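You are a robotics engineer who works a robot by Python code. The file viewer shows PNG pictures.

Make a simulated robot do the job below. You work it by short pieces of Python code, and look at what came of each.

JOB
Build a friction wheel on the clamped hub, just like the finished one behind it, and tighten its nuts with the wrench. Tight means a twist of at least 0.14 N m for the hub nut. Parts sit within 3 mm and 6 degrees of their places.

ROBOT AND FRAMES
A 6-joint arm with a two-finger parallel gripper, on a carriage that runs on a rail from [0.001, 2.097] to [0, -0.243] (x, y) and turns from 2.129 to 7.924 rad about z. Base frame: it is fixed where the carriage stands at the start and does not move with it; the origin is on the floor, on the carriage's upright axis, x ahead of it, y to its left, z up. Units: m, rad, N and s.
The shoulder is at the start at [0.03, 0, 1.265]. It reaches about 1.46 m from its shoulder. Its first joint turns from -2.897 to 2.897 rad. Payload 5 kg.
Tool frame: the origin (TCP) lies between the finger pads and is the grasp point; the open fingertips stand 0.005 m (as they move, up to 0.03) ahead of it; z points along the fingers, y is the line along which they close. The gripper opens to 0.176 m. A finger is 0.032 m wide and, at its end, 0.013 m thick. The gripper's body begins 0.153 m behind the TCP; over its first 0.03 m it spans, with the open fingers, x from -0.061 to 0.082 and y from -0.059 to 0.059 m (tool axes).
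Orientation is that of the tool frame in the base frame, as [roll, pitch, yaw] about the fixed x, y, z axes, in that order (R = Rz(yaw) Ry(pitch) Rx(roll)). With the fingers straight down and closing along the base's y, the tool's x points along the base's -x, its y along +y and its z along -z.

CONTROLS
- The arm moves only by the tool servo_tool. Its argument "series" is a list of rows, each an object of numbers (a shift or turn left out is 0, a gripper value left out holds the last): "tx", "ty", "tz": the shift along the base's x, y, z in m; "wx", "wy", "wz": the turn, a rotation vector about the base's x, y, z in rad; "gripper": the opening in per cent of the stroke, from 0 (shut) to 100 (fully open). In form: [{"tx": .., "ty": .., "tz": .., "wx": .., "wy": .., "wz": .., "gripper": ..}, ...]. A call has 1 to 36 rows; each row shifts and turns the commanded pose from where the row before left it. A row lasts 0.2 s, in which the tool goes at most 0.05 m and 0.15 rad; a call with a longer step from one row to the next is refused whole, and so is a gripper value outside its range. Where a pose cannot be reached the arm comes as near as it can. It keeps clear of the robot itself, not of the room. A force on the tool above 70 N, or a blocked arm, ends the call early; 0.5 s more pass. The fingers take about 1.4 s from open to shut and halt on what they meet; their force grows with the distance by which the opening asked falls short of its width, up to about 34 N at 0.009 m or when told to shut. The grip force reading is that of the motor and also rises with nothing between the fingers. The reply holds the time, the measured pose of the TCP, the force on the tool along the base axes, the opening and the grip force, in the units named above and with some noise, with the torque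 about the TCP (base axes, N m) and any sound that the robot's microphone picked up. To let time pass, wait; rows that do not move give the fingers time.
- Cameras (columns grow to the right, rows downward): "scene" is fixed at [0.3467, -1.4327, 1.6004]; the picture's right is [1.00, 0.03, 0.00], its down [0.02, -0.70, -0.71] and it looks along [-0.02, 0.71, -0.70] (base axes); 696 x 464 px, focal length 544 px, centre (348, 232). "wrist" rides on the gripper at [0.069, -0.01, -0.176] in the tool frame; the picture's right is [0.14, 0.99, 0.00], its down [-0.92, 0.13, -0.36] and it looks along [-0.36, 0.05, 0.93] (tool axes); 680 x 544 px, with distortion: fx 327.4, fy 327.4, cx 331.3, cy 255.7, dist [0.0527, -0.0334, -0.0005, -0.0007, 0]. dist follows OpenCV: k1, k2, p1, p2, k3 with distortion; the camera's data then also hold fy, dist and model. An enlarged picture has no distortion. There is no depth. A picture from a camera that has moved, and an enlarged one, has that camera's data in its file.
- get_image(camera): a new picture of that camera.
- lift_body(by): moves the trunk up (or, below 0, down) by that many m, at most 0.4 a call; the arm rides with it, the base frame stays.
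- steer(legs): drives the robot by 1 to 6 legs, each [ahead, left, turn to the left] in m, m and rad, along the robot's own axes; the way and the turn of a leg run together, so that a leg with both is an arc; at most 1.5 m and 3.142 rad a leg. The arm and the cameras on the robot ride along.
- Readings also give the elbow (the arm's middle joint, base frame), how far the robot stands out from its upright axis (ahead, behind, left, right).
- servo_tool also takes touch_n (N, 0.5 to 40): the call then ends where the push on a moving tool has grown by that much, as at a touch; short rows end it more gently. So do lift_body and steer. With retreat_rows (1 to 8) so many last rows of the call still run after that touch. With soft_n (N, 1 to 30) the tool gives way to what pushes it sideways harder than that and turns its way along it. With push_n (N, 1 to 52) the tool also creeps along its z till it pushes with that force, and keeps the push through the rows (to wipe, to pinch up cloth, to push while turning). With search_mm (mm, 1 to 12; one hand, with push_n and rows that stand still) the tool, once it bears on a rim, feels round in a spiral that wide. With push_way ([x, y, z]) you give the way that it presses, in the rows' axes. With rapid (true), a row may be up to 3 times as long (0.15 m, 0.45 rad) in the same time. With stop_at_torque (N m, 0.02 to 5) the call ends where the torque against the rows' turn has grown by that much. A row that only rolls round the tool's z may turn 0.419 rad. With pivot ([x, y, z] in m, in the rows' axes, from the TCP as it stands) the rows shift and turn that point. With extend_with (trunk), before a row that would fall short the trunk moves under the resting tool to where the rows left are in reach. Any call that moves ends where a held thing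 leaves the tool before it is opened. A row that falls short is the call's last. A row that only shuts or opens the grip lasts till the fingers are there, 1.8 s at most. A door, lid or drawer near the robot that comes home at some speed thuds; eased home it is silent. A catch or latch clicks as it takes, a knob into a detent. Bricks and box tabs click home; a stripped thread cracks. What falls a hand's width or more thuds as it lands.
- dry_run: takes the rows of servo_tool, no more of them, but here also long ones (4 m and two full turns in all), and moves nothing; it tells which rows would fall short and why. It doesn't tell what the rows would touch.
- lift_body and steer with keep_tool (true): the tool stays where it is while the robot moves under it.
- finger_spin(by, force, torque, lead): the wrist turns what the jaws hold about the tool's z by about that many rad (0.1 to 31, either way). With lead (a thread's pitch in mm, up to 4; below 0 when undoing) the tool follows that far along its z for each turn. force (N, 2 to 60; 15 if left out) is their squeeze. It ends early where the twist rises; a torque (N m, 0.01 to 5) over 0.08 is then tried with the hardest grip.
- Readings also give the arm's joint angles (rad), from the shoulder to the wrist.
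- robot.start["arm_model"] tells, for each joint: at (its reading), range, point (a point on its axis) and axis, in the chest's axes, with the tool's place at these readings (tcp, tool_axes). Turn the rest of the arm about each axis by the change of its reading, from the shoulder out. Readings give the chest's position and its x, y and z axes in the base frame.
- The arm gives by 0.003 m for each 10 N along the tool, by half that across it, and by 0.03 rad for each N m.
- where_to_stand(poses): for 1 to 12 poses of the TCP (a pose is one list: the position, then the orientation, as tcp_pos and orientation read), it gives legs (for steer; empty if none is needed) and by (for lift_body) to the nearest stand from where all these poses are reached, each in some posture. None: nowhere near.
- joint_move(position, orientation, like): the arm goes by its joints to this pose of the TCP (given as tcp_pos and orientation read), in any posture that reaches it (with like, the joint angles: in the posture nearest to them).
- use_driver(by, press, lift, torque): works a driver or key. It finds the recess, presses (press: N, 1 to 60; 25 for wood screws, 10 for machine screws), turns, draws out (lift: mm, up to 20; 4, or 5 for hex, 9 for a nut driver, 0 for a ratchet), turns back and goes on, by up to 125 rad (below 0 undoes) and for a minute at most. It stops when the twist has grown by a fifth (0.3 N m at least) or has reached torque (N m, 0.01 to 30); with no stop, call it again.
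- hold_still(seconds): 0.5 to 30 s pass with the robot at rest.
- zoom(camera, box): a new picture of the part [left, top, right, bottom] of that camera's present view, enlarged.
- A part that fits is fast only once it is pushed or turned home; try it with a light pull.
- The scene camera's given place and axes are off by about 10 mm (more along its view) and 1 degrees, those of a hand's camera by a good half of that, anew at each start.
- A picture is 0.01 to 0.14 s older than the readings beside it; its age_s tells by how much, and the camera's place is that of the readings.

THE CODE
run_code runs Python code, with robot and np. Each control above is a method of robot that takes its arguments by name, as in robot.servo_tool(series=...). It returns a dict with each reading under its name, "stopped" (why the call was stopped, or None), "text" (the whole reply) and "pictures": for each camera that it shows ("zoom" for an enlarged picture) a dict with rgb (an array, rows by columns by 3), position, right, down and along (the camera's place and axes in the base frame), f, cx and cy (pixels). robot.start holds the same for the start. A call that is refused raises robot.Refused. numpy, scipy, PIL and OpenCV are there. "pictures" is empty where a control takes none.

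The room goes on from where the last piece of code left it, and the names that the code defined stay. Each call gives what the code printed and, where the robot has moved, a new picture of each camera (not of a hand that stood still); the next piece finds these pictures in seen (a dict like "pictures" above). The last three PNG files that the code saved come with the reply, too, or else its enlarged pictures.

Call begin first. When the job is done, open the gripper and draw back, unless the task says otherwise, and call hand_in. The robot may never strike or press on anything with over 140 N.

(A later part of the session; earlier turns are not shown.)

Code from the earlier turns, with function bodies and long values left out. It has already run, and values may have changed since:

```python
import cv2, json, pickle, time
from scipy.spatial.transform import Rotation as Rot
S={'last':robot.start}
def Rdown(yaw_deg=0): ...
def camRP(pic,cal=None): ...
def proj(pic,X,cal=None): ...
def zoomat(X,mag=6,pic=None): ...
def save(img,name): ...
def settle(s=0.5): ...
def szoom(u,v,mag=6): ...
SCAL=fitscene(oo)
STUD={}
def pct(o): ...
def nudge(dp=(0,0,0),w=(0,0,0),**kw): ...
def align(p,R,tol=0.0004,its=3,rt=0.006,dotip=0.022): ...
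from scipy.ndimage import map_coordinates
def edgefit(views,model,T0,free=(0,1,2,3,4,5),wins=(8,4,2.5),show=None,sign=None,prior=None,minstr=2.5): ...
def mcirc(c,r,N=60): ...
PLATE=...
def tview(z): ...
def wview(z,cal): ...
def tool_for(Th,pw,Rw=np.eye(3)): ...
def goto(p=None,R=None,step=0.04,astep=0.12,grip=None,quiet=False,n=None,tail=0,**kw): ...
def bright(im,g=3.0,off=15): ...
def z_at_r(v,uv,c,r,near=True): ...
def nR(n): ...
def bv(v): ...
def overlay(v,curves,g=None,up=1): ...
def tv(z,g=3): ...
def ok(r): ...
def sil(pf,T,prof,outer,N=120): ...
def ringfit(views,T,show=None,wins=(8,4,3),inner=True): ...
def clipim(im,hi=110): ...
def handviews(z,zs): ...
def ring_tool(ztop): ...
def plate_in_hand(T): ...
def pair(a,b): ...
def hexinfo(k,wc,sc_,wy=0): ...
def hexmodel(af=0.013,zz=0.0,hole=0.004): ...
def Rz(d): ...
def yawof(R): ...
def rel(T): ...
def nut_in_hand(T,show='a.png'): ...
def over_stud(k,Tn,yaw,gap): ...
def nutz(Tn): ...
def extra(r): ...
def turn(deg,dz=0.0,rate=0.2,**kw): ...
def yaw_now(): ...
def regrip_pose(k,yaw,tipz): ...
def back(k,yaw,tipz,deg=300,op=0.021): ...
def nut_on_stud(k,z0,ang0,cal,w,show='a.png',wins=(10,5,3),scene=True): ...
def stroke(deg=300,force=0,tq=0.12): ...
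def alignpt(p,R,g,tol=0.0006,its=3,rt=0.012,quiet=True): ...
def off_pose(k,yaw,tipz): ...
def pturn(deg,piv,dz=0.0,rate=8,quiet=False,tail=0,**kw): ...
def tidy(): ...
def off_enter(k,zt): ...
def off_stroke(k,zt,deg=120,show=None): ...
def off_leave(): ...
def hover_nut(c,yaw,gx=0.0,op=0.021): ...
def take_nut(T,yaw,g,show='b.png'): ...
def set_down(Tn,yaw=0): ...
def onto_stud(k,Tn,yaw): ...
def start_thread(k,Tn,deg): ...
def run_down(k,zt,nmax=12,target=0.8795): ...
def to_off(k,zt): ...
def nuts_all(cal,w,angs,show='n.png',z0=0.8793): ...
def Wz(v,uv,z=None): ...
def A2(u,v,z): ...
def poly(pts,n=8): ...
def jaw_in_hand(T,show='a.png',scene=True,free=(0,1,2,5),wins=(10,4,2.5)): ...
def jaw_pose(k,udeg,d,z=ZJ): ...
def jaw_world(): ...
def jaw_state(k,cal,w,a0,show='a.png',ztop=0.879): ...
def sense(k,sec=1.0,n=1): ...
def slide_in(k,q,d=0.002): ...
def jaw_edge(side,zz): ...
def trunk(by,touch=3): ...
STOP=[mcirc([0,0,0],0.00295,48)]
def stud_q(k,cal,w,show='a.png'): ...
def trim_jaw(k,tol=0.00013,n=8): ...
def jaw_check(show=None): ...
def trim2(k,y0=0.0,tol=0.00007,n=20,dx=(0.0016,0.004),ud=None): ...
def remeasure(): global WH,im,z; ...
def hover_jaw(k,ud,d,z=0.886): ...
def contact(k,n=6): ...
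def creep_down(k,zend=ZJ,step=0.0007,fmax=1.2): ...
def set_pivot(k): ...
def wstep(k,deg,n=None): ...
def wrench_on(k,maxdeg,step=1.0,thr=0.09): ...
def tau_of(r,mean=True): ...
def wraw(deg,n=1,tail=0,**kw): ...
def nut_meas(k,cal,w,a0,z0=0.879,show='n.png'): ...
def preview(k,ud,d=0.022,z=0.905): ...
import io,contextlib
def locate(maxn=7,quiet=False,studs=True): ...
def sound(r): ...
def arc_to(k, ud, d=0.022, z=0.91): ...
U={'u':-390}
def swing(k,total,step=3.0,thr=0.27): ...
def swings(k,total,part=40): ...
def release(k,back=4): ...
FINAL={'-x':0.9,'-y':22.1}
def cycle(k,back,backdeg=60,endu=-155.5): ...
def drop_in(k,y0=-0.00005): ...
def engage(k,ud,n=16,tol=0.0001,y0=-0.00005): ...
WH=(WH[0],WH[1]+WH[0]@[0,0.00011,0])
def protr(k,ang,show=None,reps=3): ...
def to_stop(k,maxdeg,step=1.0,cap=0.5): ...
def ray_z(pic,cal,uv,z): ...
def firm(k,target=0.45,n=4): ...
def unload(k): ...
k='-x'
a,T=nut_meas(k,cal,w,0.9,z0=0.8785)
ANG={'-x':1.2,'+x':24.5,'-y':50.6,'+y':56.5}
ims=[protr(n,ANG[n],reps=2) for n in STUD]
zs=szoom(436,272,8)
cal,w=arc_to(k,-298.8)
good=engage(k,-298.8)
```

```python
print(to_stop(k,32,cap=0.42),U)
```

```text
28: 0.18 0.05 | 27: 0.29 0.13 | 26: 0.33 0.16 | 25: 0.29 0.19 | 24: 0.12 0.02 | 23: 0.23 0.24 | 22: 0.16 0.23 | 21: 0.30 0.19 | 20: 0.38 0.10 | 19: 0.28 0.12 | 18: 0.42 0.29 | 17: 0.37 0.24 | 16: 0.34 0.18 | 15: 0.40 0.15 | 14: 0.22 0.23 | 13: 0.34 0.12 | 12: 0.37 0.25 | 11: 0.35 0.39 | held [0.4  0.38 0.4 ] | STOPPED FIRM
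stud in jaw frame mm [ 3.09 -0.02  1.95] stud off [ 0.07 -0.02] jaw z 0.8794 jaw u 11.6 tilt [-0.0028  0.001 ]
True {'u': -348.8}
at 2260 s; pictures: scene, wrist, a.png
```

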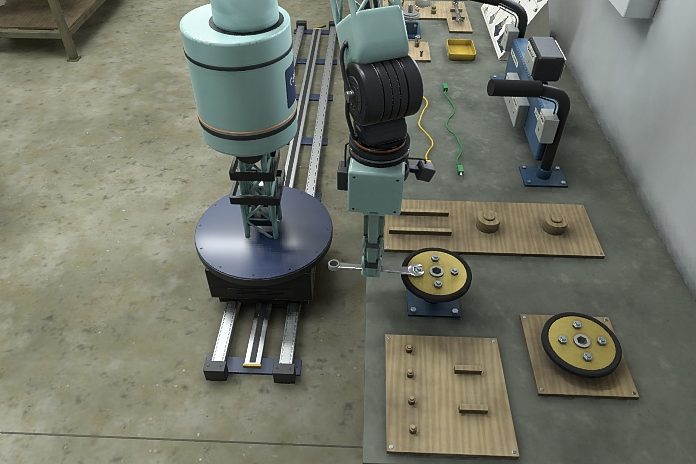

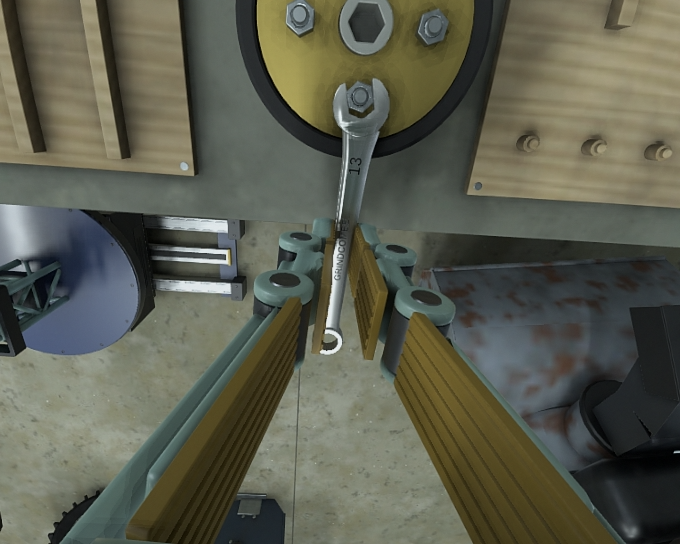

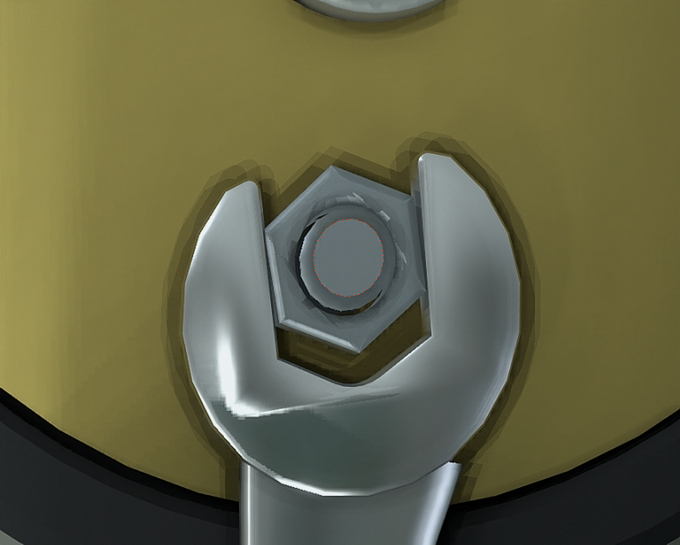

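```python
print(firm(k,target=0.55,n=3))
cal,w=locate(quiet=True);q=stud_q(k,cal,w,'a.png')
```

```text
firm 10.8 [0.64, 0.53, 0.59] []
True
stud in jaw frame mm [3.1  0.12 1.98] stud off [ 0.07 -0.01] jaw z 0.8794 jaw u 11.4 tilt [-0.0032  0.0035]
at 2263 s; pictures: scene, wrist, a.png
```

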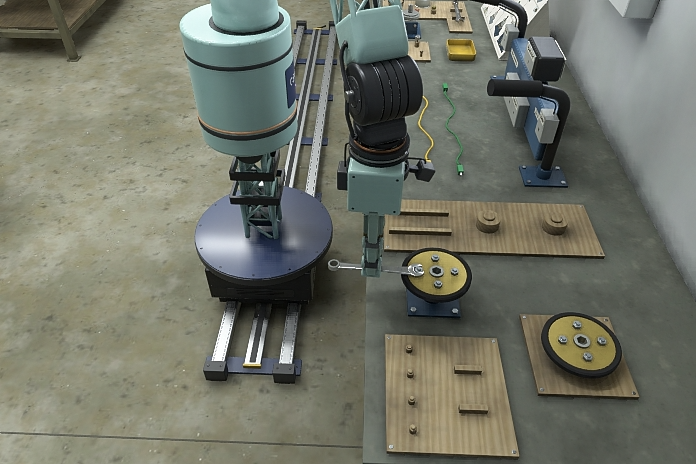

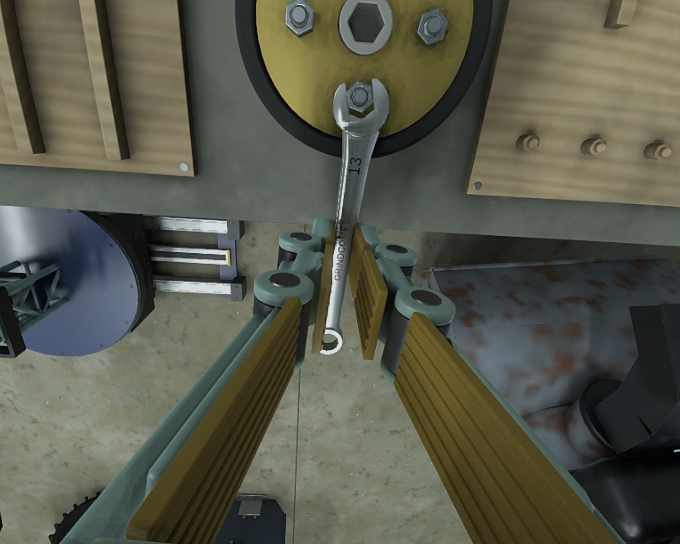

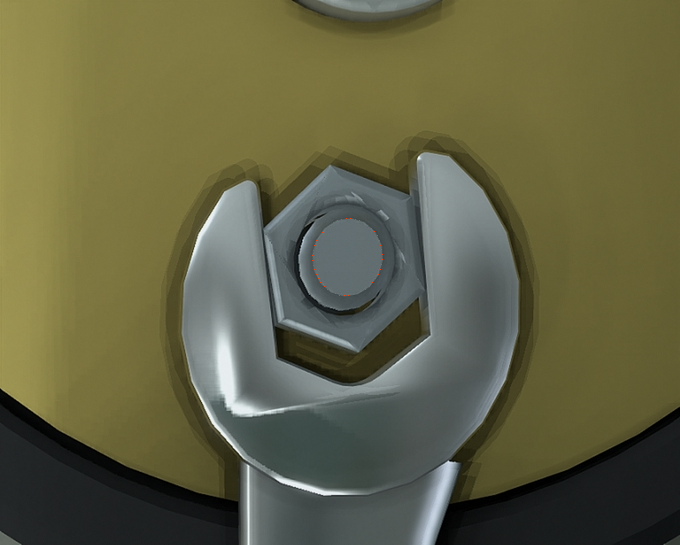

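```python
unload(k)
cal,w=release(k,0)
cal,w=arc_to(k,-285)
a,T=nut_meas(k,cal,w,15,z0=0.8783);print('-x',a);FINAL['-x']=a
k='+x'
cal,w=arc_to(k,-155.5)
a,T=nut_meas(k,cal,w,24.5,z0=0.8783);print('+x',a)
WH_old=(WH[0].copy(),WH[1].copy());print('old',WH[1],WH[0][:,2])
remeasure()
print((WH[1]-WH_old[1])*1000)
```

```text
unloaded after 1 -0.04 [ 0.07  0.95 -0.01]
stud in jaw frame mm [ 2.82 -0.18  1.97] stud off [ 0.06 -0.  ] jaw z 0.8794 jaw u 13.6 tilt [-0.0018  0.    ]
before lift 0.011 [ 0.07 -0.72 -0.6 ]
after lift [ 0.05  0.08 -0.74]
locate ['a3', 'a4', 'b1', 'b2'] e [0.016 0.02  0.032 0.009] true [ 0.4106 -0.845   0.9252] true-read [-0.6705  1.8325  0.888 ] true-cmd [-0.2803  1.5615 -1.5624] rot-cmd [ 2.9273 -4.9838  0.5979]
edgefit p [ 0.4568 -0.7524  0.8783] rotvec deg [0.     0.     0.0463] med px 0.29 n 72
-x 15.04625597199279
locate ['b2', 'c3', 'a3', 'b3', 'b1'] e [0.013 0.006 0.016 0.017 0.007] true [ 0.6214 -0.7289  0.9262] true-read [-1.2601  0.4252  0.6672] true-cmd [ 0.2686  1.7351 -1.1887] rot-cmd [-2.7264  3.8574  3.933 ]
edgefit p [ 0.5205 -0.7523  0.8783] rotvec deg [0.     0.     0.4532] med px 0.27 n 72
+x 24.953203572952873
old [ 0.0817 -0.0019  0.0149] [-0.0108  0.0027 -0.9999]
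edgefit p [ 0.0816 -0.0018  0.0156] rotvec deg [0. 0. 0.] med px 0.75 n 272
1 [6.62 6.66 6.5  6.52 6.5  6.5  6.52 6.48 6.48 6.5  6.5 ] slope deg -0.71 y at 2mm 6.538
-1 [-6.76 -6.78 -6.74 -6.74 -6.74 -6.78 -6.76 -6.76 -6.8  -6.8  -6.78] slope deg -0.22 y at 2mm -6.763
WH [ 0.0816 -0.0017  0.0156] [-0.0026  0.0027 -1.    ]
[-0.0374  0.1337  0.6587]
at 2281 s; pictures: scene, wrist, n.png, a.png
```

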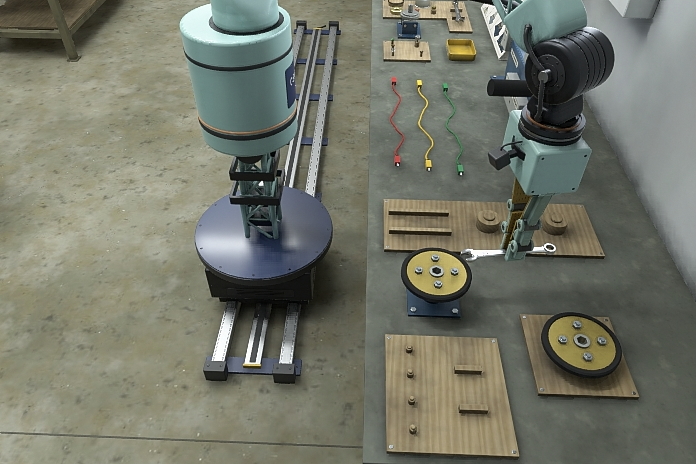

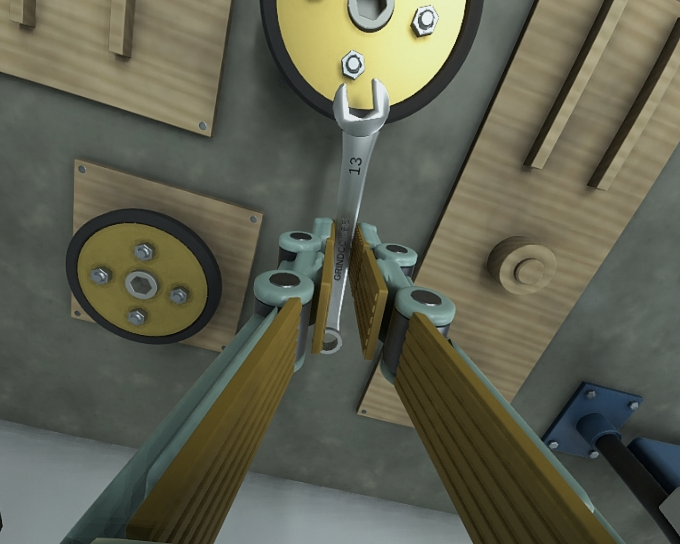

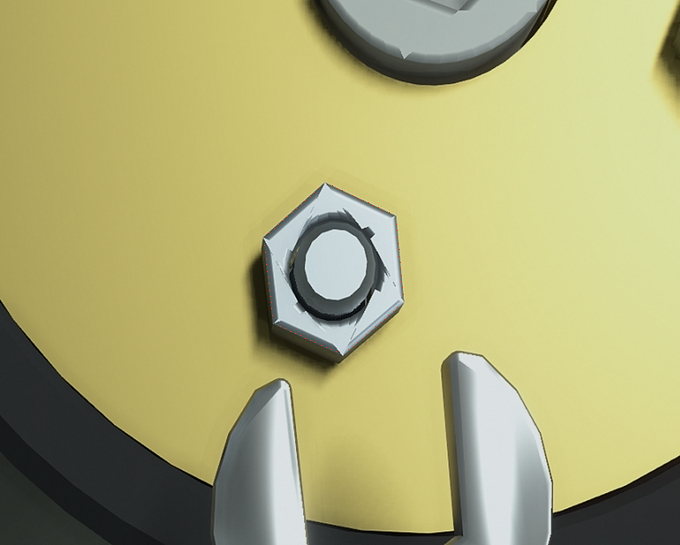

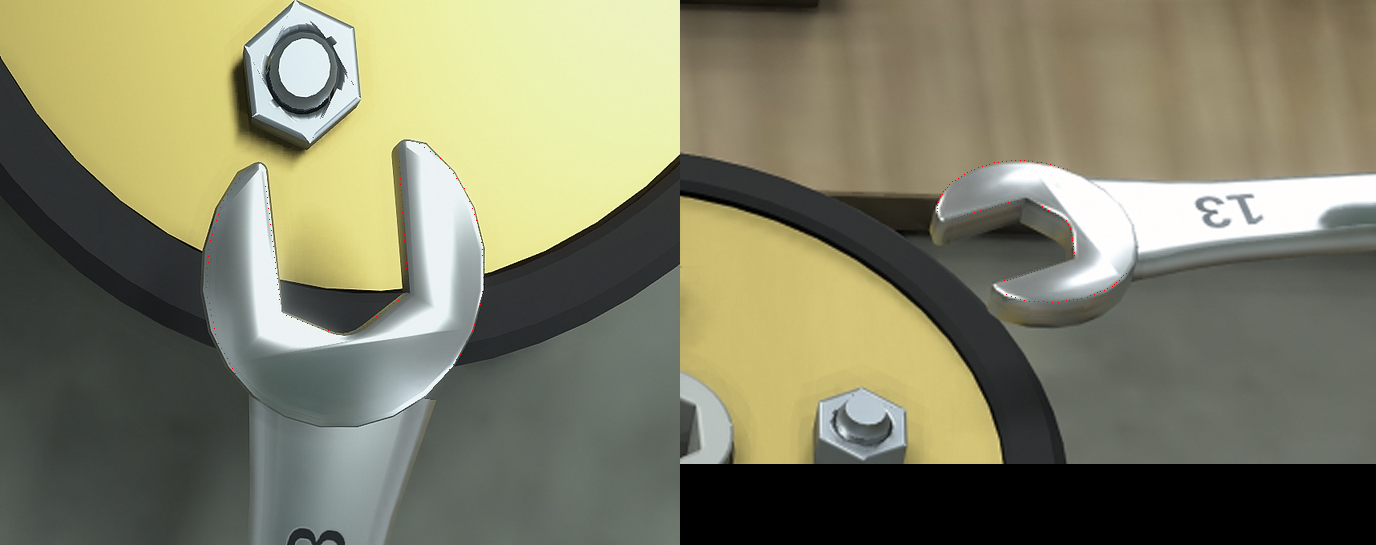

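```python
WH=(Rot.from_rotvec([0,0.003,0]).as_matrix()@WH[0],np.array([WH[1][0],WH[1][1]-0.00005,0.0153]));print(WH[0][:,2])
good=engage(k,-155.3);print(good)
if good: print(to_stop(k,24,cap=0.42),U)
```

```text
[-0.0056  0.0027 -1.    ]
17 lines; stud in jaw frame mm [ 5.39  0.05 -5.08] stud off [-0.03  0.1 ] jaw z 0.8865 jaw u -155.3 tilt [-0.0004  0.005 ]
stud in jaw frame mm [ 5.31 -0.13 -2.59] stud off [-0.04  0.06] jaw z 0.8839 jaw u -155.3 tilt [0.0056 0.0059]
   F [-0.12 -0.15  1.48] None
stud in jaw frame mm [ 5.31 -0.13 -2.61] stud off [-0.03  0.05] jaw z 0.884 jaw u -155.3 tilt [0.0057 0.0058]
F jaw [-0.28 -0.07  2.32] T jaw [ 0.01  -0.002  0.022] contact xy mm [0.7 4.1]
stud in jaw frame mm [ 5.32 -0.12 -2.52] stud off [-0.03  0.06] jaw z 0.8839 jaw u -155.3 tilt [0.0051 0.0058]
  drop [0.02 0.08 1.4 ]
stud in jaw frame mm [ 5.33 -0.11 -2.51] stud off [-0.04  0.05] jaw z 0.8839 jaw u -155.3 tilt [0.0051 0.0058]
  drop [ 0.18 -0.21  1.63]
stud in jaw frame mm [ 5.34 -0.13 -2.49] stud off [-0.06  0.06] jaw z 0.8839 jaw u -155.3 tilt [0.005  0.0058]
  drop [ 0.24 -0.02  1.7 ]
stud in jaw frame mm [ 5.8   0.19 -1.55] stud off [-0.05  0.09] jaw z 0.8829 jaw u -155.2 tilt [-0.0007  0.0058]
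  drop [ 0.6  -0.98 -0.92]
stud in jaw frame mm [5.87 0.18 0.87] stud off [-0.04  0.09] jaw z 0.8805 jaw u -155.3 tilt [-0.0002  0.005 ]
   F [ 0.14 -0.03 -0.57] None
stud in jaw frame mm [5.87 0.18 0.91] stud off [-0.04  0.08] jaw z 0.8805 jaw u -155.3 tilt [-0.0004  0.005 ]
stud in jaw frame mm [3.66 0.08 2.28] stud off [-0.03  0.05] jaw z 0.8791 jaw u -155.3 tilt [-0.0008  0.0051]
(np.float64(0.008759791972208594), array([ 0.39,  0.06, -0.25]), array([-0.02, -0.02,  0.01]))
True
-156: 0.02 -0.03 | -157: -0.03 -0.02 | -158: 0.02 -0.06 | -159: 0.37 0.14 | -160: 0.68 0.66 | held [0.64 0.59 0.62] | STOPPED FIRM
stud in jaw frame mm [3.62 0.42 1.49] stud off [-0.06  0.09] jaw z 0.8799 jaw u -160.0 tilt [0.0045 0.0012]
True {'u': -160.3}
at 2324 s; pictures: scene, wrist, b.png, a.png
```

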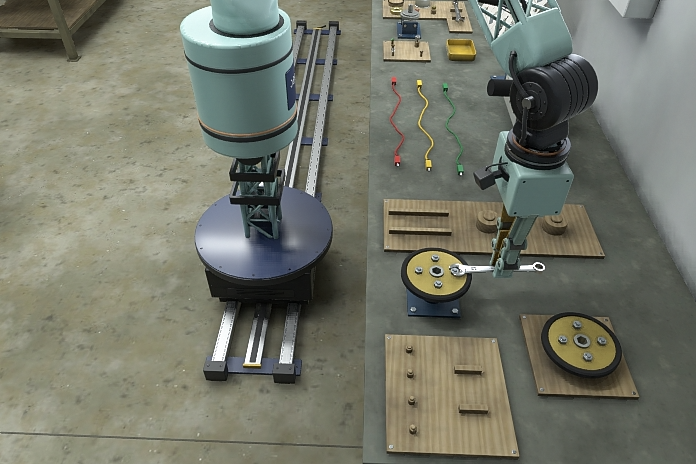

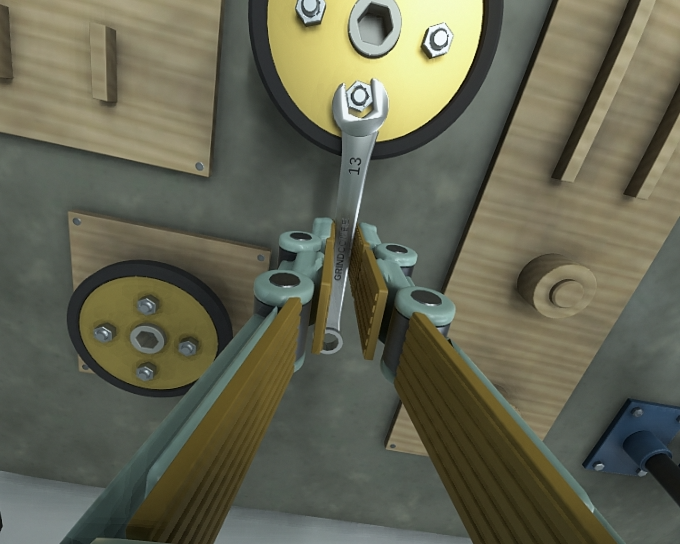

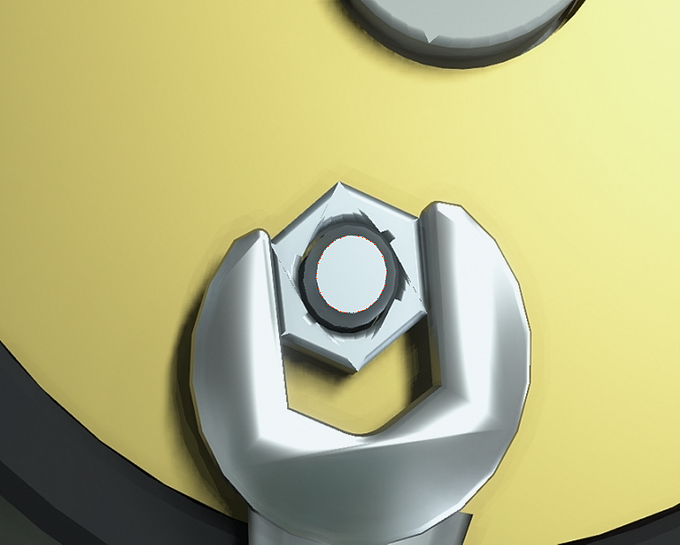

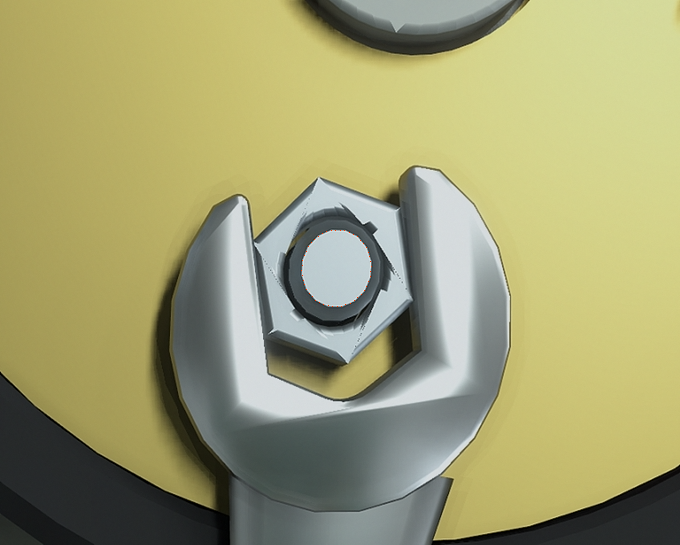

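```python
set_pivot(k);out=[];H=[]
for i in range(19):
    r=wraw(1,1);U['u']+=1;t0=tau_of(r,False)[0];r2=settle(0.5);t1=tau_of(r2)[0];H.append((t0,t1))
    out.append(f'{S["ang"]:.0f}: {t0:.2f} {t1:.2f}'+''.join(sound(r)+sound(r2)))
    if abs(t1)>0.5 and i>2: break
print(' | '.join(out));print('loosening mean',np.mean(H[9:],0))
cal,w=locate(quiet=True);q=stud_q(k,cal,w,'b.png')
print(to_stop(k,24,cap=0.45),U)
```

```text
-159: -0.09 0.03 | -158: 0.03 -0.01 | -157: -0.13 0.00 | -156: -0.03 -0.03 | -155: 0.03 -0.01 | -154: -0.01 0.03 | -153: -0.10 -0.01 | -152: -0.06 0.01 | -151: -0.22 -0.17 | -150: -0.28 -0.09 | -149: -0.15 -0.05 | -148: -0.23 -0.14 | -147: -0.25 -0.14 | -146: -0.12 -0.06 | -145: -0.14 -0.05 | -144: -0.18 -0.20 | -143: -0.17 -0.00 | -142: -0.17 -0.18 | -141: -0.21 -0.06
loosening mean [-0.1905 -0.0975]
stud in jaw frame mm [ 3.34 -0.01  2.23] stud off [-0.02  0.08] jaw z 0.8792 jaw u -141.2 tilt [-0.0035 -0.0023]
-142: -0.02 -0.01 | -143: 0.02 -0.01 | -144: -0.03 -0.08 | -145: 0.04 0.01 | -146: -0.12 0.03 | -147: 0.14 0.05 | -148: 0.13 0.07 | -149: 0.12 0.12 | -150: 0.20 0.10 | -151: 0.19 0.19 | -152: 0.01 0.08 | -153: 0.34 0.04 | -154: 0.36 0.13 | -155: 0.21 0.13 | -156: 0.32 0.29 | -157: 0.25 0.09 | -158: 0.25 0.18 | -159: 0.36 0.24 | -160: 0.47 0.67 | held [0.62 0.62 0.59] | STOPPED FIRM
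stud in jaw frame mm [3.51 0.48 1.84] stud off [-0.01  0.09] jaw z 0.8795 jaw u -160.0 tilt [ 0.0028 -0.0002]
True {'u': -160.3}
at 2368 s; pictures: scene, wrist, b.png, a.png
```

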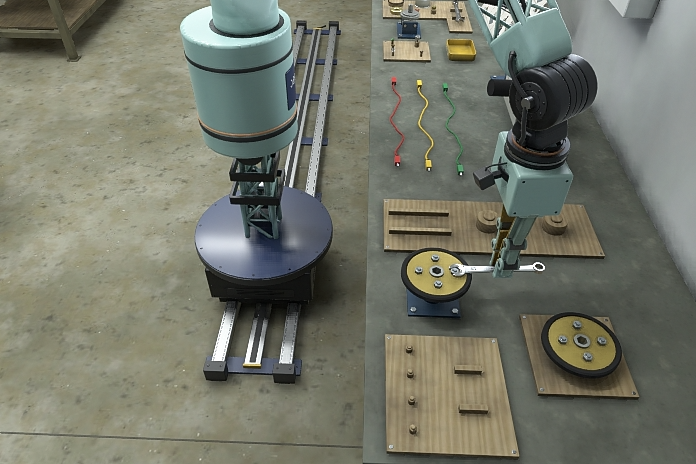

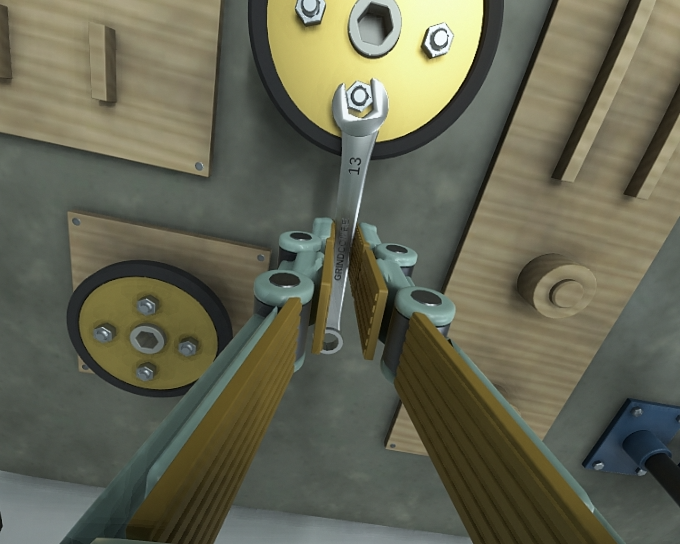

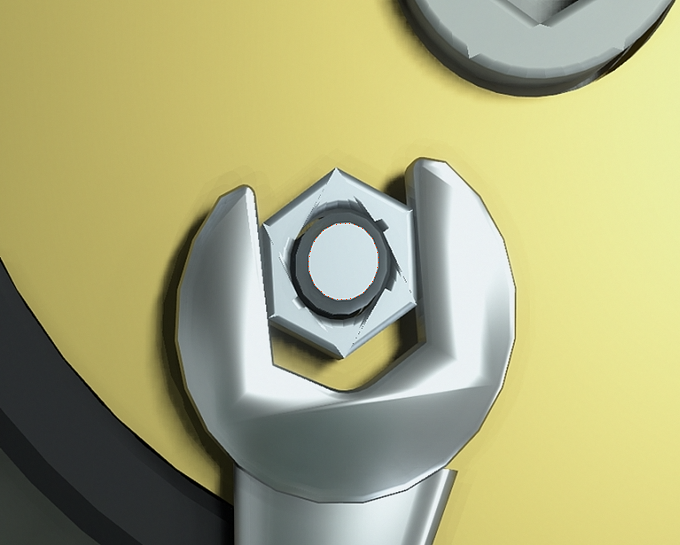

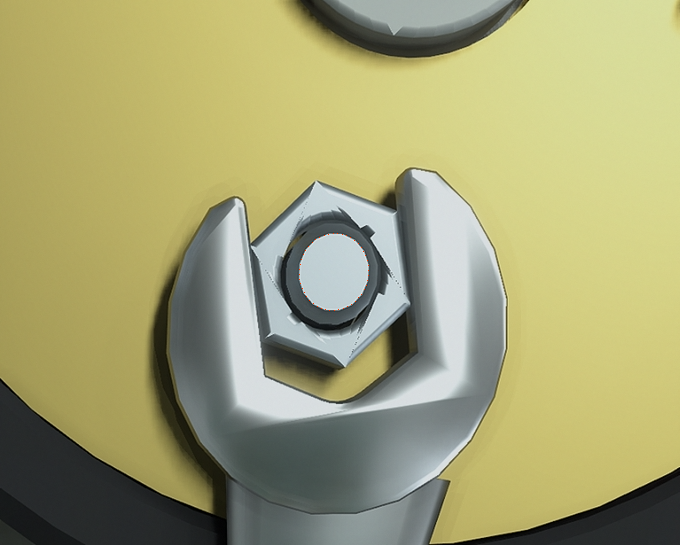

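```python
unload(k)
cal,w=release(k,0)
r=goto([0.575,-0.80,0.935],Rdown(-10),step=0.02,astep=0.1);U['u']=-10-165.5
settle(0.8);cal,w=locate()
def topview(k,cal,w,z0=0.8785,half=0.009,n=360,X=None):
    X=np.r_[STUD[k][:2],z0] if X is None else X;z=zoomat(X,6,w)
    g=(np.arange(n)-n/2+.5)/n*2*half;xx,yy=np.meshgrid(g,-g);P=np.c_[xx.ravel()+X[0],yy.ravel()+X[1],np.full(n*n,X[2])]
    uv=proj(z,P,cal).reshape(n,n,2).astype(np.float32)-0.5
    return cv2.remap(z['rgb'],uv[...,0],uv[...,1],cv2.INTER_CUBIC)
save(np.hstack([topview(n,cal,w) for n in STUD]),'a.png');print(list(STUD))
```

```text
unloaded after 1 0.04 [0.07 0.44 0.03]
stud in jaw frame mm [4.   0.22 1.43] stud off [-0.03  0.09] jaw z 0.88 jaw u -157.3 tilt [-0.0027  0.0028]
before lift 0.02 [ 0.1   0.25 -0.71]
after lift [-0.42 -0.51 -0.59]
t 2376.1 pos [ 0.5755 -0.7993  0.932 ] ori [ 3.138 -0.002  2.97 ] F [-0.1  0.2 -1.5] T [ 0.04 -0.08 -0.02] open 0.0137 gf 34.0 stopped None
locate ['a3', 'b1', 'b4', 'a4', 'c4'] e [0.028 0.017 0.024 0.005 0.01 ] true [ 0.5753 -0.7985  0.9328] true-read [-0.3033  0.3135  0.588 ] true-cmd [ 0.2967  1.5135 -2.212 ] rot-cmd [-1.0708  3.1259  4.479 ]
['-x', '+x', '-y', '+y']
at 2377 s; pictures: scene, wrist, a.png
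```

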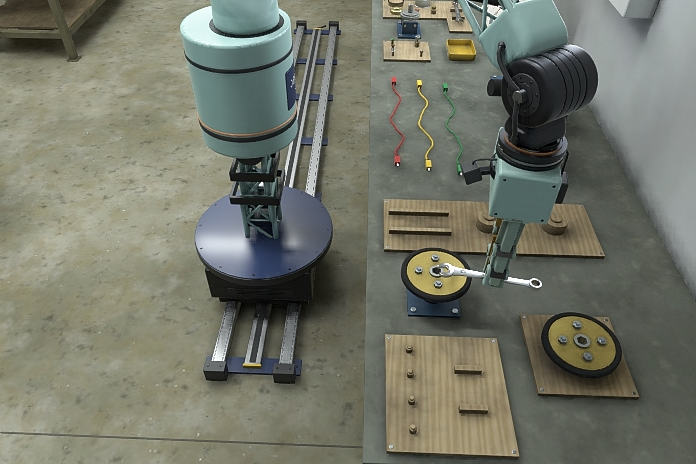

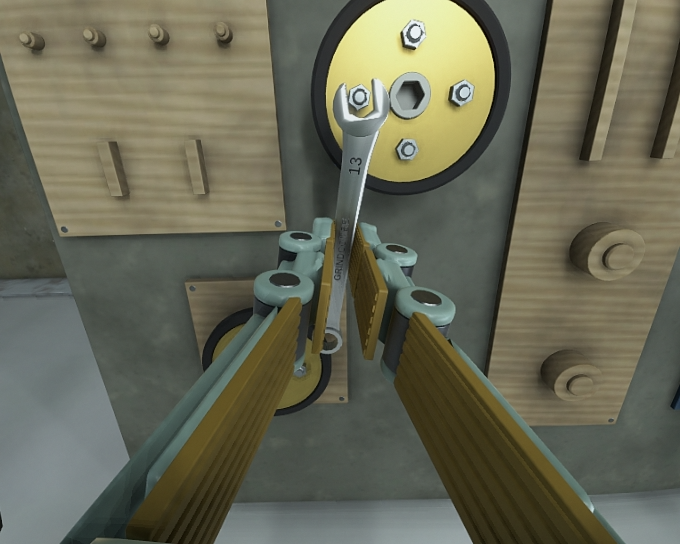

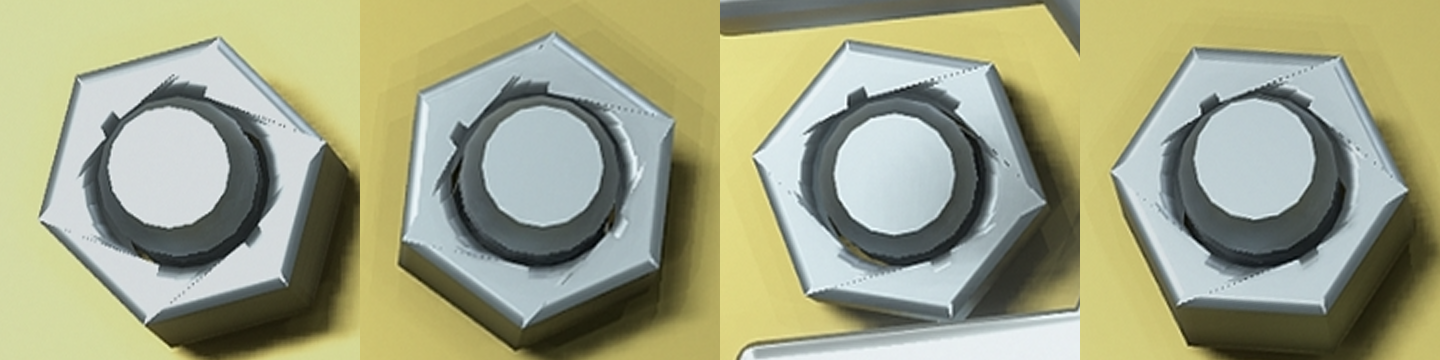

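```python
ANG={'-x':15.0,'+x':24.7,'-y':50.6,'+y':56.5}
VIEWS=[]
def grab():
    settle(0.7);cal,w=locate(quiet=True);d={}
    for n in STUD:
        X=np.r_[STUD[n][:2],0.8785];u,v=proj(w,X,cal)[0]
        if 30<u<650 and 30<v<514: d[n]=zoomat(X,6,w)
    VIEWS.append((cal,d,camRP(w,cal)[1]));print(list(d),camRP(w,cal)[1])
r=goto([0.575,-0.80,0.95],quiet=True)
for p,h in [((0.478,-0.905,0.93),0),((0.478,-0.60,0.93),0),((0.64,-0.741,0.93),-90),((0.338,-0.741,0.93),-90)]:
    r=goto([p[0],p[1],0.95],Rdown(h),step=0.03,astep=0.12,quiet=True);assert ok(r)
    r=goto(p,quiet=True);assert ok(r);grab()
    r=goto([p[0],p[1],0.95],quiet=True)
U['u']=-90-165.5
rows=[]
for cal,d,C in VIEWS:
    row=[]
    for n in STUD:
        if n in d:
            u,v=proj(d[n],np.r_[STUD[n][:2],0.8775],cal)[0].astype(int);im=np.pad(d[n]['rgb'],((120,120),(120,120),(0,0)));row.append(im[v:v+240,u:u+240])
        else: row.append(np.zeros((240,240,3),np.uint8))
    rows.append(np.hstack(row))
save(np.vstack(rows),'a.png')
```

```text
['-x', '+x', '-y', '+y'] [ 0.4113 -0.918   1.101 ]
['-x', '+x', '-y', '+y'] [ 0.4111 -0.6147  1.1016]
['-x', '+x', '-y', '+y'] [ 0.6262 -0.6716  1.102 ]
['-x', '+x', '-y', '+y'] [ 0.3237 -0.6724  1.1015]
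at 2395 s; pictures: scene, wrist, a.png
```

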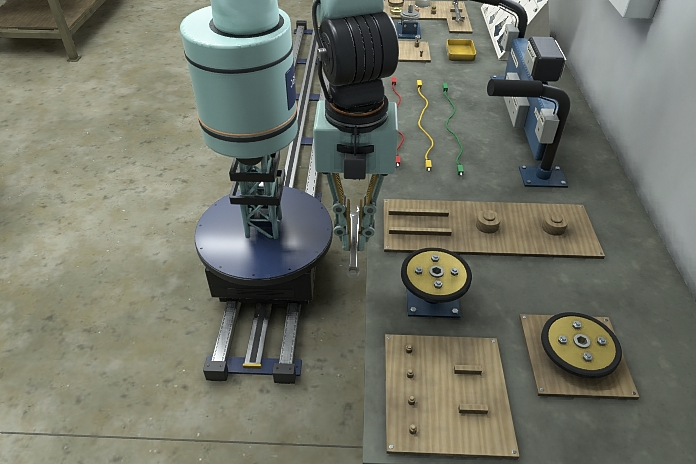

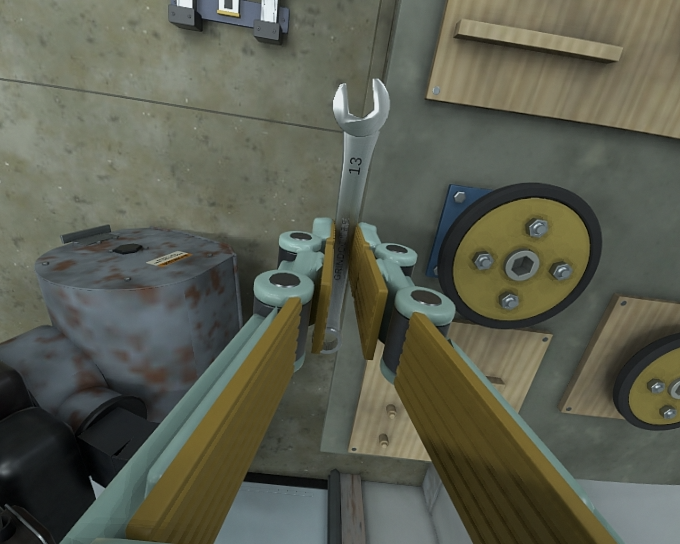

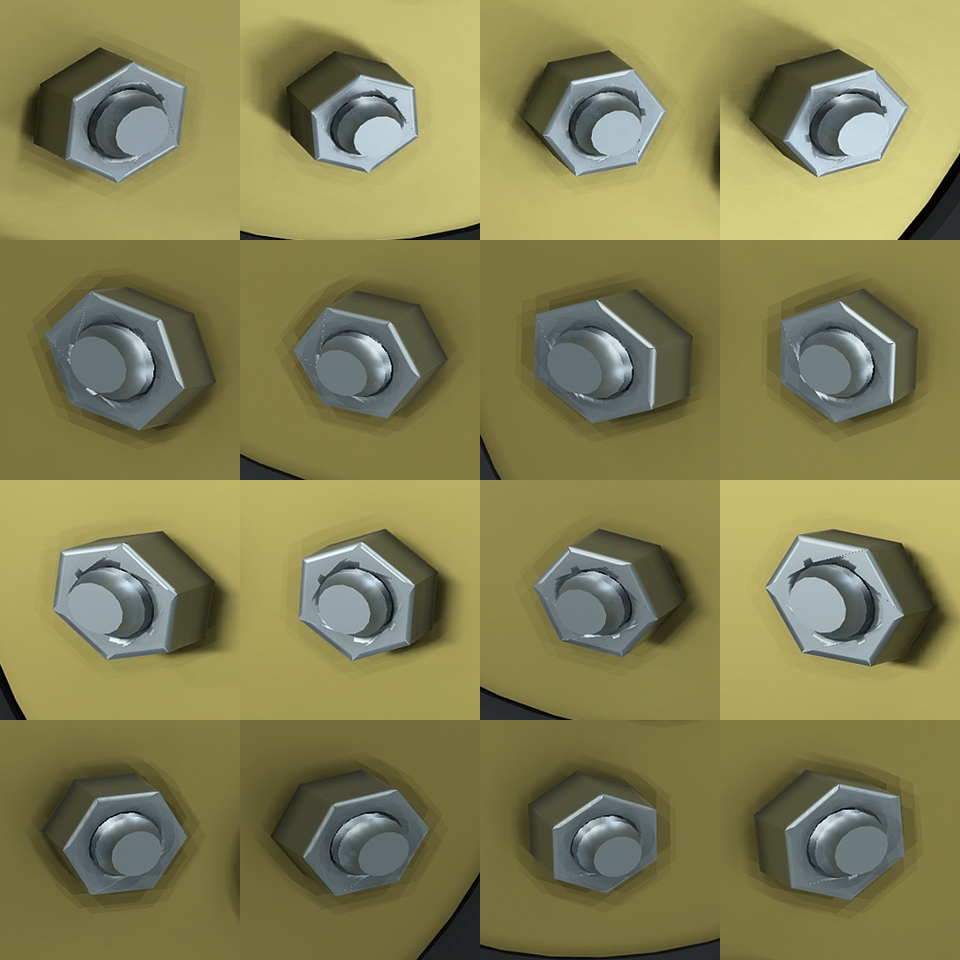

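```python
def far_edges(n,cal,z,C,ang):
    X=np.r_[STUD[n][:2],0.8814]
    with contextlib.redirect_stdout(io.StringIO()):
        T=edgefit([wview(z,cal)],STOP,(np.eye(3),X),free=(0,1),wins=(5,3,2),minstr=3)
    c=T[1];im=z['rgb'].astype(np.float32);Y=((im[...,0]+im[...,1])/2-im[...,2]);Y=cv2.GaussianBlur(Y,(0,0),0.6)
    z0=0.8782;v=(c-C);t=v[:2]/-(v[2]);out=[]
    for j in range(6):
        a=np.radians(ang+30+60*j);nn=np.array([np.cos(a),np.sin(a)]);tt=np.array([-nn[1],nn[0]])
        if nn@t<0.25: continue
        ds=[]
        for l in np.linspace(-0.0026,0.0026,14):
            s=np.linspace(0.0057,0.0075,91);P=np.c_[c[:2]+s[:,None]*nn+l*tt,np.full(len(s),z0)]
            uv=proj(z,P,cal)-0.5;y=map_coordinates(Y,[uv[:,1],uv[:,0]],order=1)
            g=np.gradient(y);i=g.argmax();lo=max(0,i-8);hi=min(len(s),i+9);gg=np.clip(g[lo:hi],0,None)**2
            ds.append((s[lo:hi]*gg).sum()/gg.sum())
        out.append((nn,nn@t,np.median(ds),np.std(ds)))
    return out,c-X
for n in STUD:
    A=[];b=[];txt=[]
    for cal,d,C in VIEWS:
        o,off=far_edges(n,cal,d[n],C,ANG[n])
        for nn,tn,dist,sd in o: A.append([tn,nn[0],nn[1]]);b.append(dist-0.0065);txt.append(f'{tn:.2f}:{(dist-0.0065)*1000:.2f}')
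    A=np.array(A);b=np.array(b)*1000;x=np.linalg.lstsq(A,b,rcond=None)[0]
    print(n,'dz %.3f ecc %.3f %.3f'%tuple(x),'rms',(A@x-b).std().round(3),' '.join(txt))
```

```text
-x dz 0.177 ecc 0.005 0.006 rms 0.009 0.68:0.12 0.68:0.13 0.30:0.05 0.66:0.10 0.36:0.06 0.65:0.11 0.80:0.13 0.51:0.09 0.68:0.14
+x dz 0.115 ecc -0.001 -0.002 rms 0.013 0.90:0.09 0.48:0.06 0.43:0.03 0.78:0.09 0.55:0.06 0.44:0.05 0.58:0.07 0.70:0.08 0.92:0.14
-y dz 0.155 ecc 0.012 -0.002 rms 0.008 0.66:0.10 0.54:0.08 0.70:0.11 0.76:0.14 0.76:0.11 0.61:0.08 0.38:0.06 0.90:0.16 0.52:0.10
+y dz 0.179 ecc 0.006 0.003 rms 0.012 0.92:0.17 0.72:0.12 0.46:0.07 0.56:0.09 0.40:0.06 0.66:0.12 0.26:0.04 0.75:0.16 0.57:0.12
at 2395 s; pictures: none, as the robot has not moved
```

```python
k='-y'
cal,w=locate(quiet=True)
cal,w=arc_to(k,-249.4,z=0.925)
cal,w=arc_to(k,-249.4)
a,T=nut_meas(k,cal,w,50.6,z0=0.8783);print('-y',a)
good=engage(k,-249.4);print(good)
if good: print(to_stop(k,25,cap=0.62),U)
```

```text
locate ['a4', 'a3', 'b1', 'a1', 'a2', 'b2', 'b3'] e [0.071 0.011 0.031 0.042 0.014 0.008 0.02 ] true [ 0.5045 -0.8853  0.9416] true-read [-0.3386  0.5229  0.9053] true-cmd [ 0.2356  2.2898 -1.4326] rot-cmd [5.3916 2.1141 2.6686]
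locate ['a3', 'a4', 'b1', 'a1', 'a2', 'b2', 'b3'] e [0.008 0.03  0.009 0.007 0.014 0.02  0.01 ] true [ 0.5051 -0.8866  0.9253] true-read [-0.9549  0.408   0.8992] true-cmd [ 0.3329  1.6593 -1.8966] rot-cmd [4.9714 0.9828 3.4665]
edgefit p [ 0.4887 -0.7843  0.8783] rotvec deg [0.     0.     0.0381] med px 0.44 n 72
-y 50.638084558156116
8 lines; stud in jaw frame mm [ 5.8  -0.12 -4.36] stud off [-0.07  0.03] jaw z 0.8858 jaw u 110.6 tilt [-0.0011  0.0002]
stud in jaw frame mm [ 5.9  -0.26  0.92] stud off [-0.02  0.08] jaw z 0.8805 jaw u 110.6 tilt [-0.0009  0.0006]
   F [ 0.06  0.11 -1.  ] None
stud in jaw frame mm [ 5.9  -0.26  0.91] stud off [0.01 0.09] jaw z 0.8805 jaw u 110.6 tilt [-0.0008  0.0006]
stud in jaw frame mm [ 3.68 -0.25  2.16] stud off [-0.06  0.03] jaw z 0.8792 jaw u 110.6 tilt [-0.0014 -0.0002]
(np.float64(-0.008520624852776874), array([ 0.64,  0.61, -0.73]), array([-0.01, -0.01, -0.07]))
True
110: 0.01 0.03 | 109: 0.02 0.01 | 108: 0.05 -0.01 | 107: 0.46 0.34 | held [0.22 0.24 0.29] | 106: 0.45 0.34 | held [0.2  0.02 0.01] | 105: 0.51 0.40 | held [0.36 0.42 0.35] | STOPPED FIRM
stud in jaw frame mm [4.2  0.08 1.95] stud off [-0.01  0.08] jaw z 0.8795 jaw u 104.7 tilt [-0.0018  0.0023]
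True {'u': -255.4}
at 2433 s; pictures: scene, wrist, n.png, b.png, a.png
```

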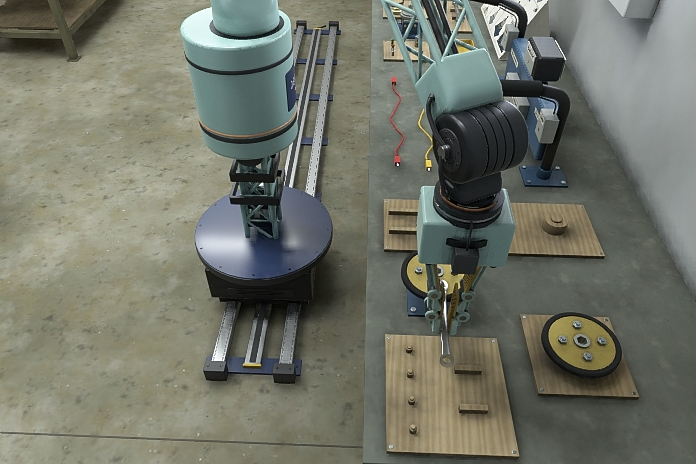

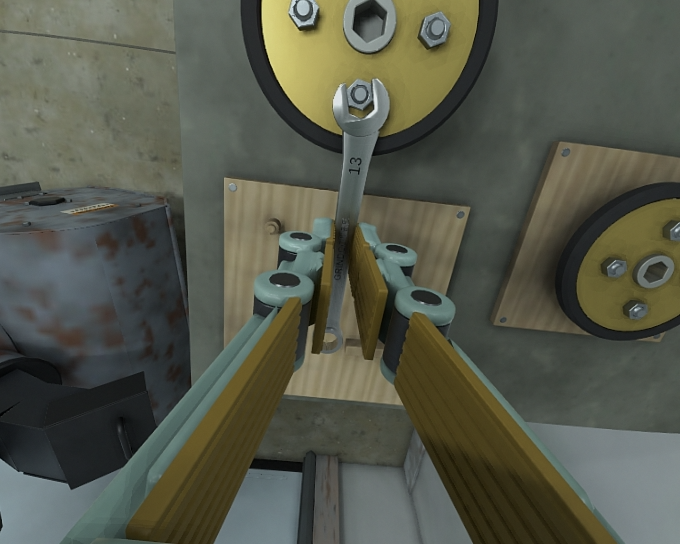

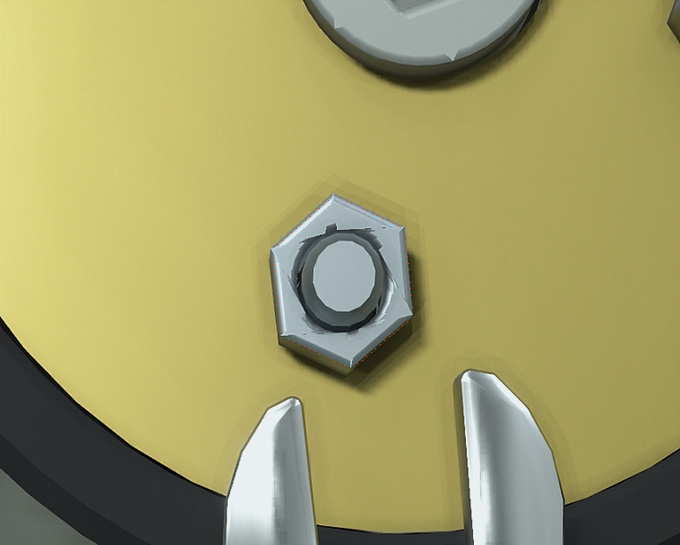

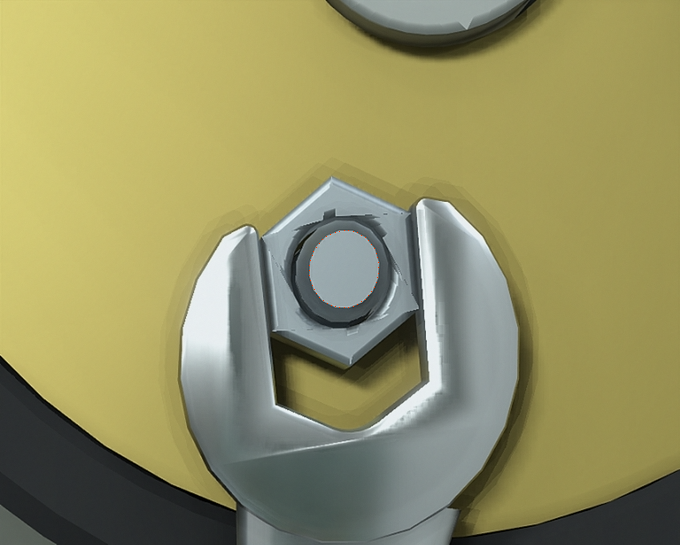

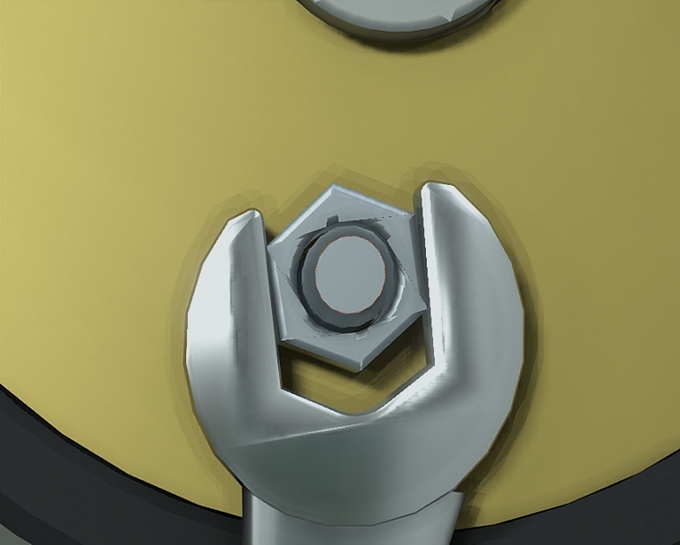

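```python
def probe(k,maxdeg,lim=0.68):
    out=[];set_pivot(k);a0=S['ang'];done=False
    while a0-S['ang']<maxdeg-1e-6:
        r=wraw(-1,1);s=sound(r);t0=tau_of(r,False)[0];U['u']-=1;t=[]
        for j in range(3):
            r2=settle(0.5);t.append(round(float(tau_of(r2)[0]),2));s+=sound(r2)
        F=np.array(r2['mean force']);out.append(f'{S["ang"]:.0f}: {t0:.2f} {t}')
        if s: out.append(str(s));done=True;break
        if np.linalg.norm(F)>9 or abs(F[2]+0.7)>2.5: out.append(f'big force {F}');done=True;break
        if np.mean(t[1:])>lim-0.1 or np.mean([t0,t[0]])>lim: done=True;out.append('LIMIT');break
    print('\n'.join(out));cal,w=locate(quiet=True);stud_q(k,cal,w,'a.png');return done
print(probe(k,18),U)
```

```text
104: 0.49 [0.38, 0.19, 0.14]
103: 0.39 [0.27, 0.16, 0.12]
102: 0.54 [0.42, 0.36, 0.28]
101: 0.45 [0.39, 0.3, 0.23]
100: 0.42 [0.39, 0.31, 0.33]
99: 0.47 [0.37, 0.39, 0.21]
98: 0.57 [0.31, 0.24, 0.09]
97: 0.54 [0.41, 0.37, 0.25]
96: 0.57 [0.35, 0.19, 0.17]
95: 0.52 [0.41, 0.41, 0.43]
94: 0.57 [0.47, 0.38, 0.45]
93: 0.57 [0.38, 0.37, 0.31]
92: 0.57 [0.33, 0.32, 0.26]
91: 0.52 [0.36, 0.28, 0.16]
90: 0.52 [0.41, 0.43, 0.3]
89: 0.61 [0.3, 0.38, 0.46]
88: 0.59 [0.29, 0.3, 0.23]
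87: 0.66 [0.37, 0.24, 0.23]
stud in jaw frame mm [ 3.52 -0.06  2.12] stud off [-0.04  0.04] jaw z 0.8793 jaw u 86.4 tilt [0.002  0.0005]
False {'u': -273.4}
at 2469 s; pictures: scene, wrist, a.png
```

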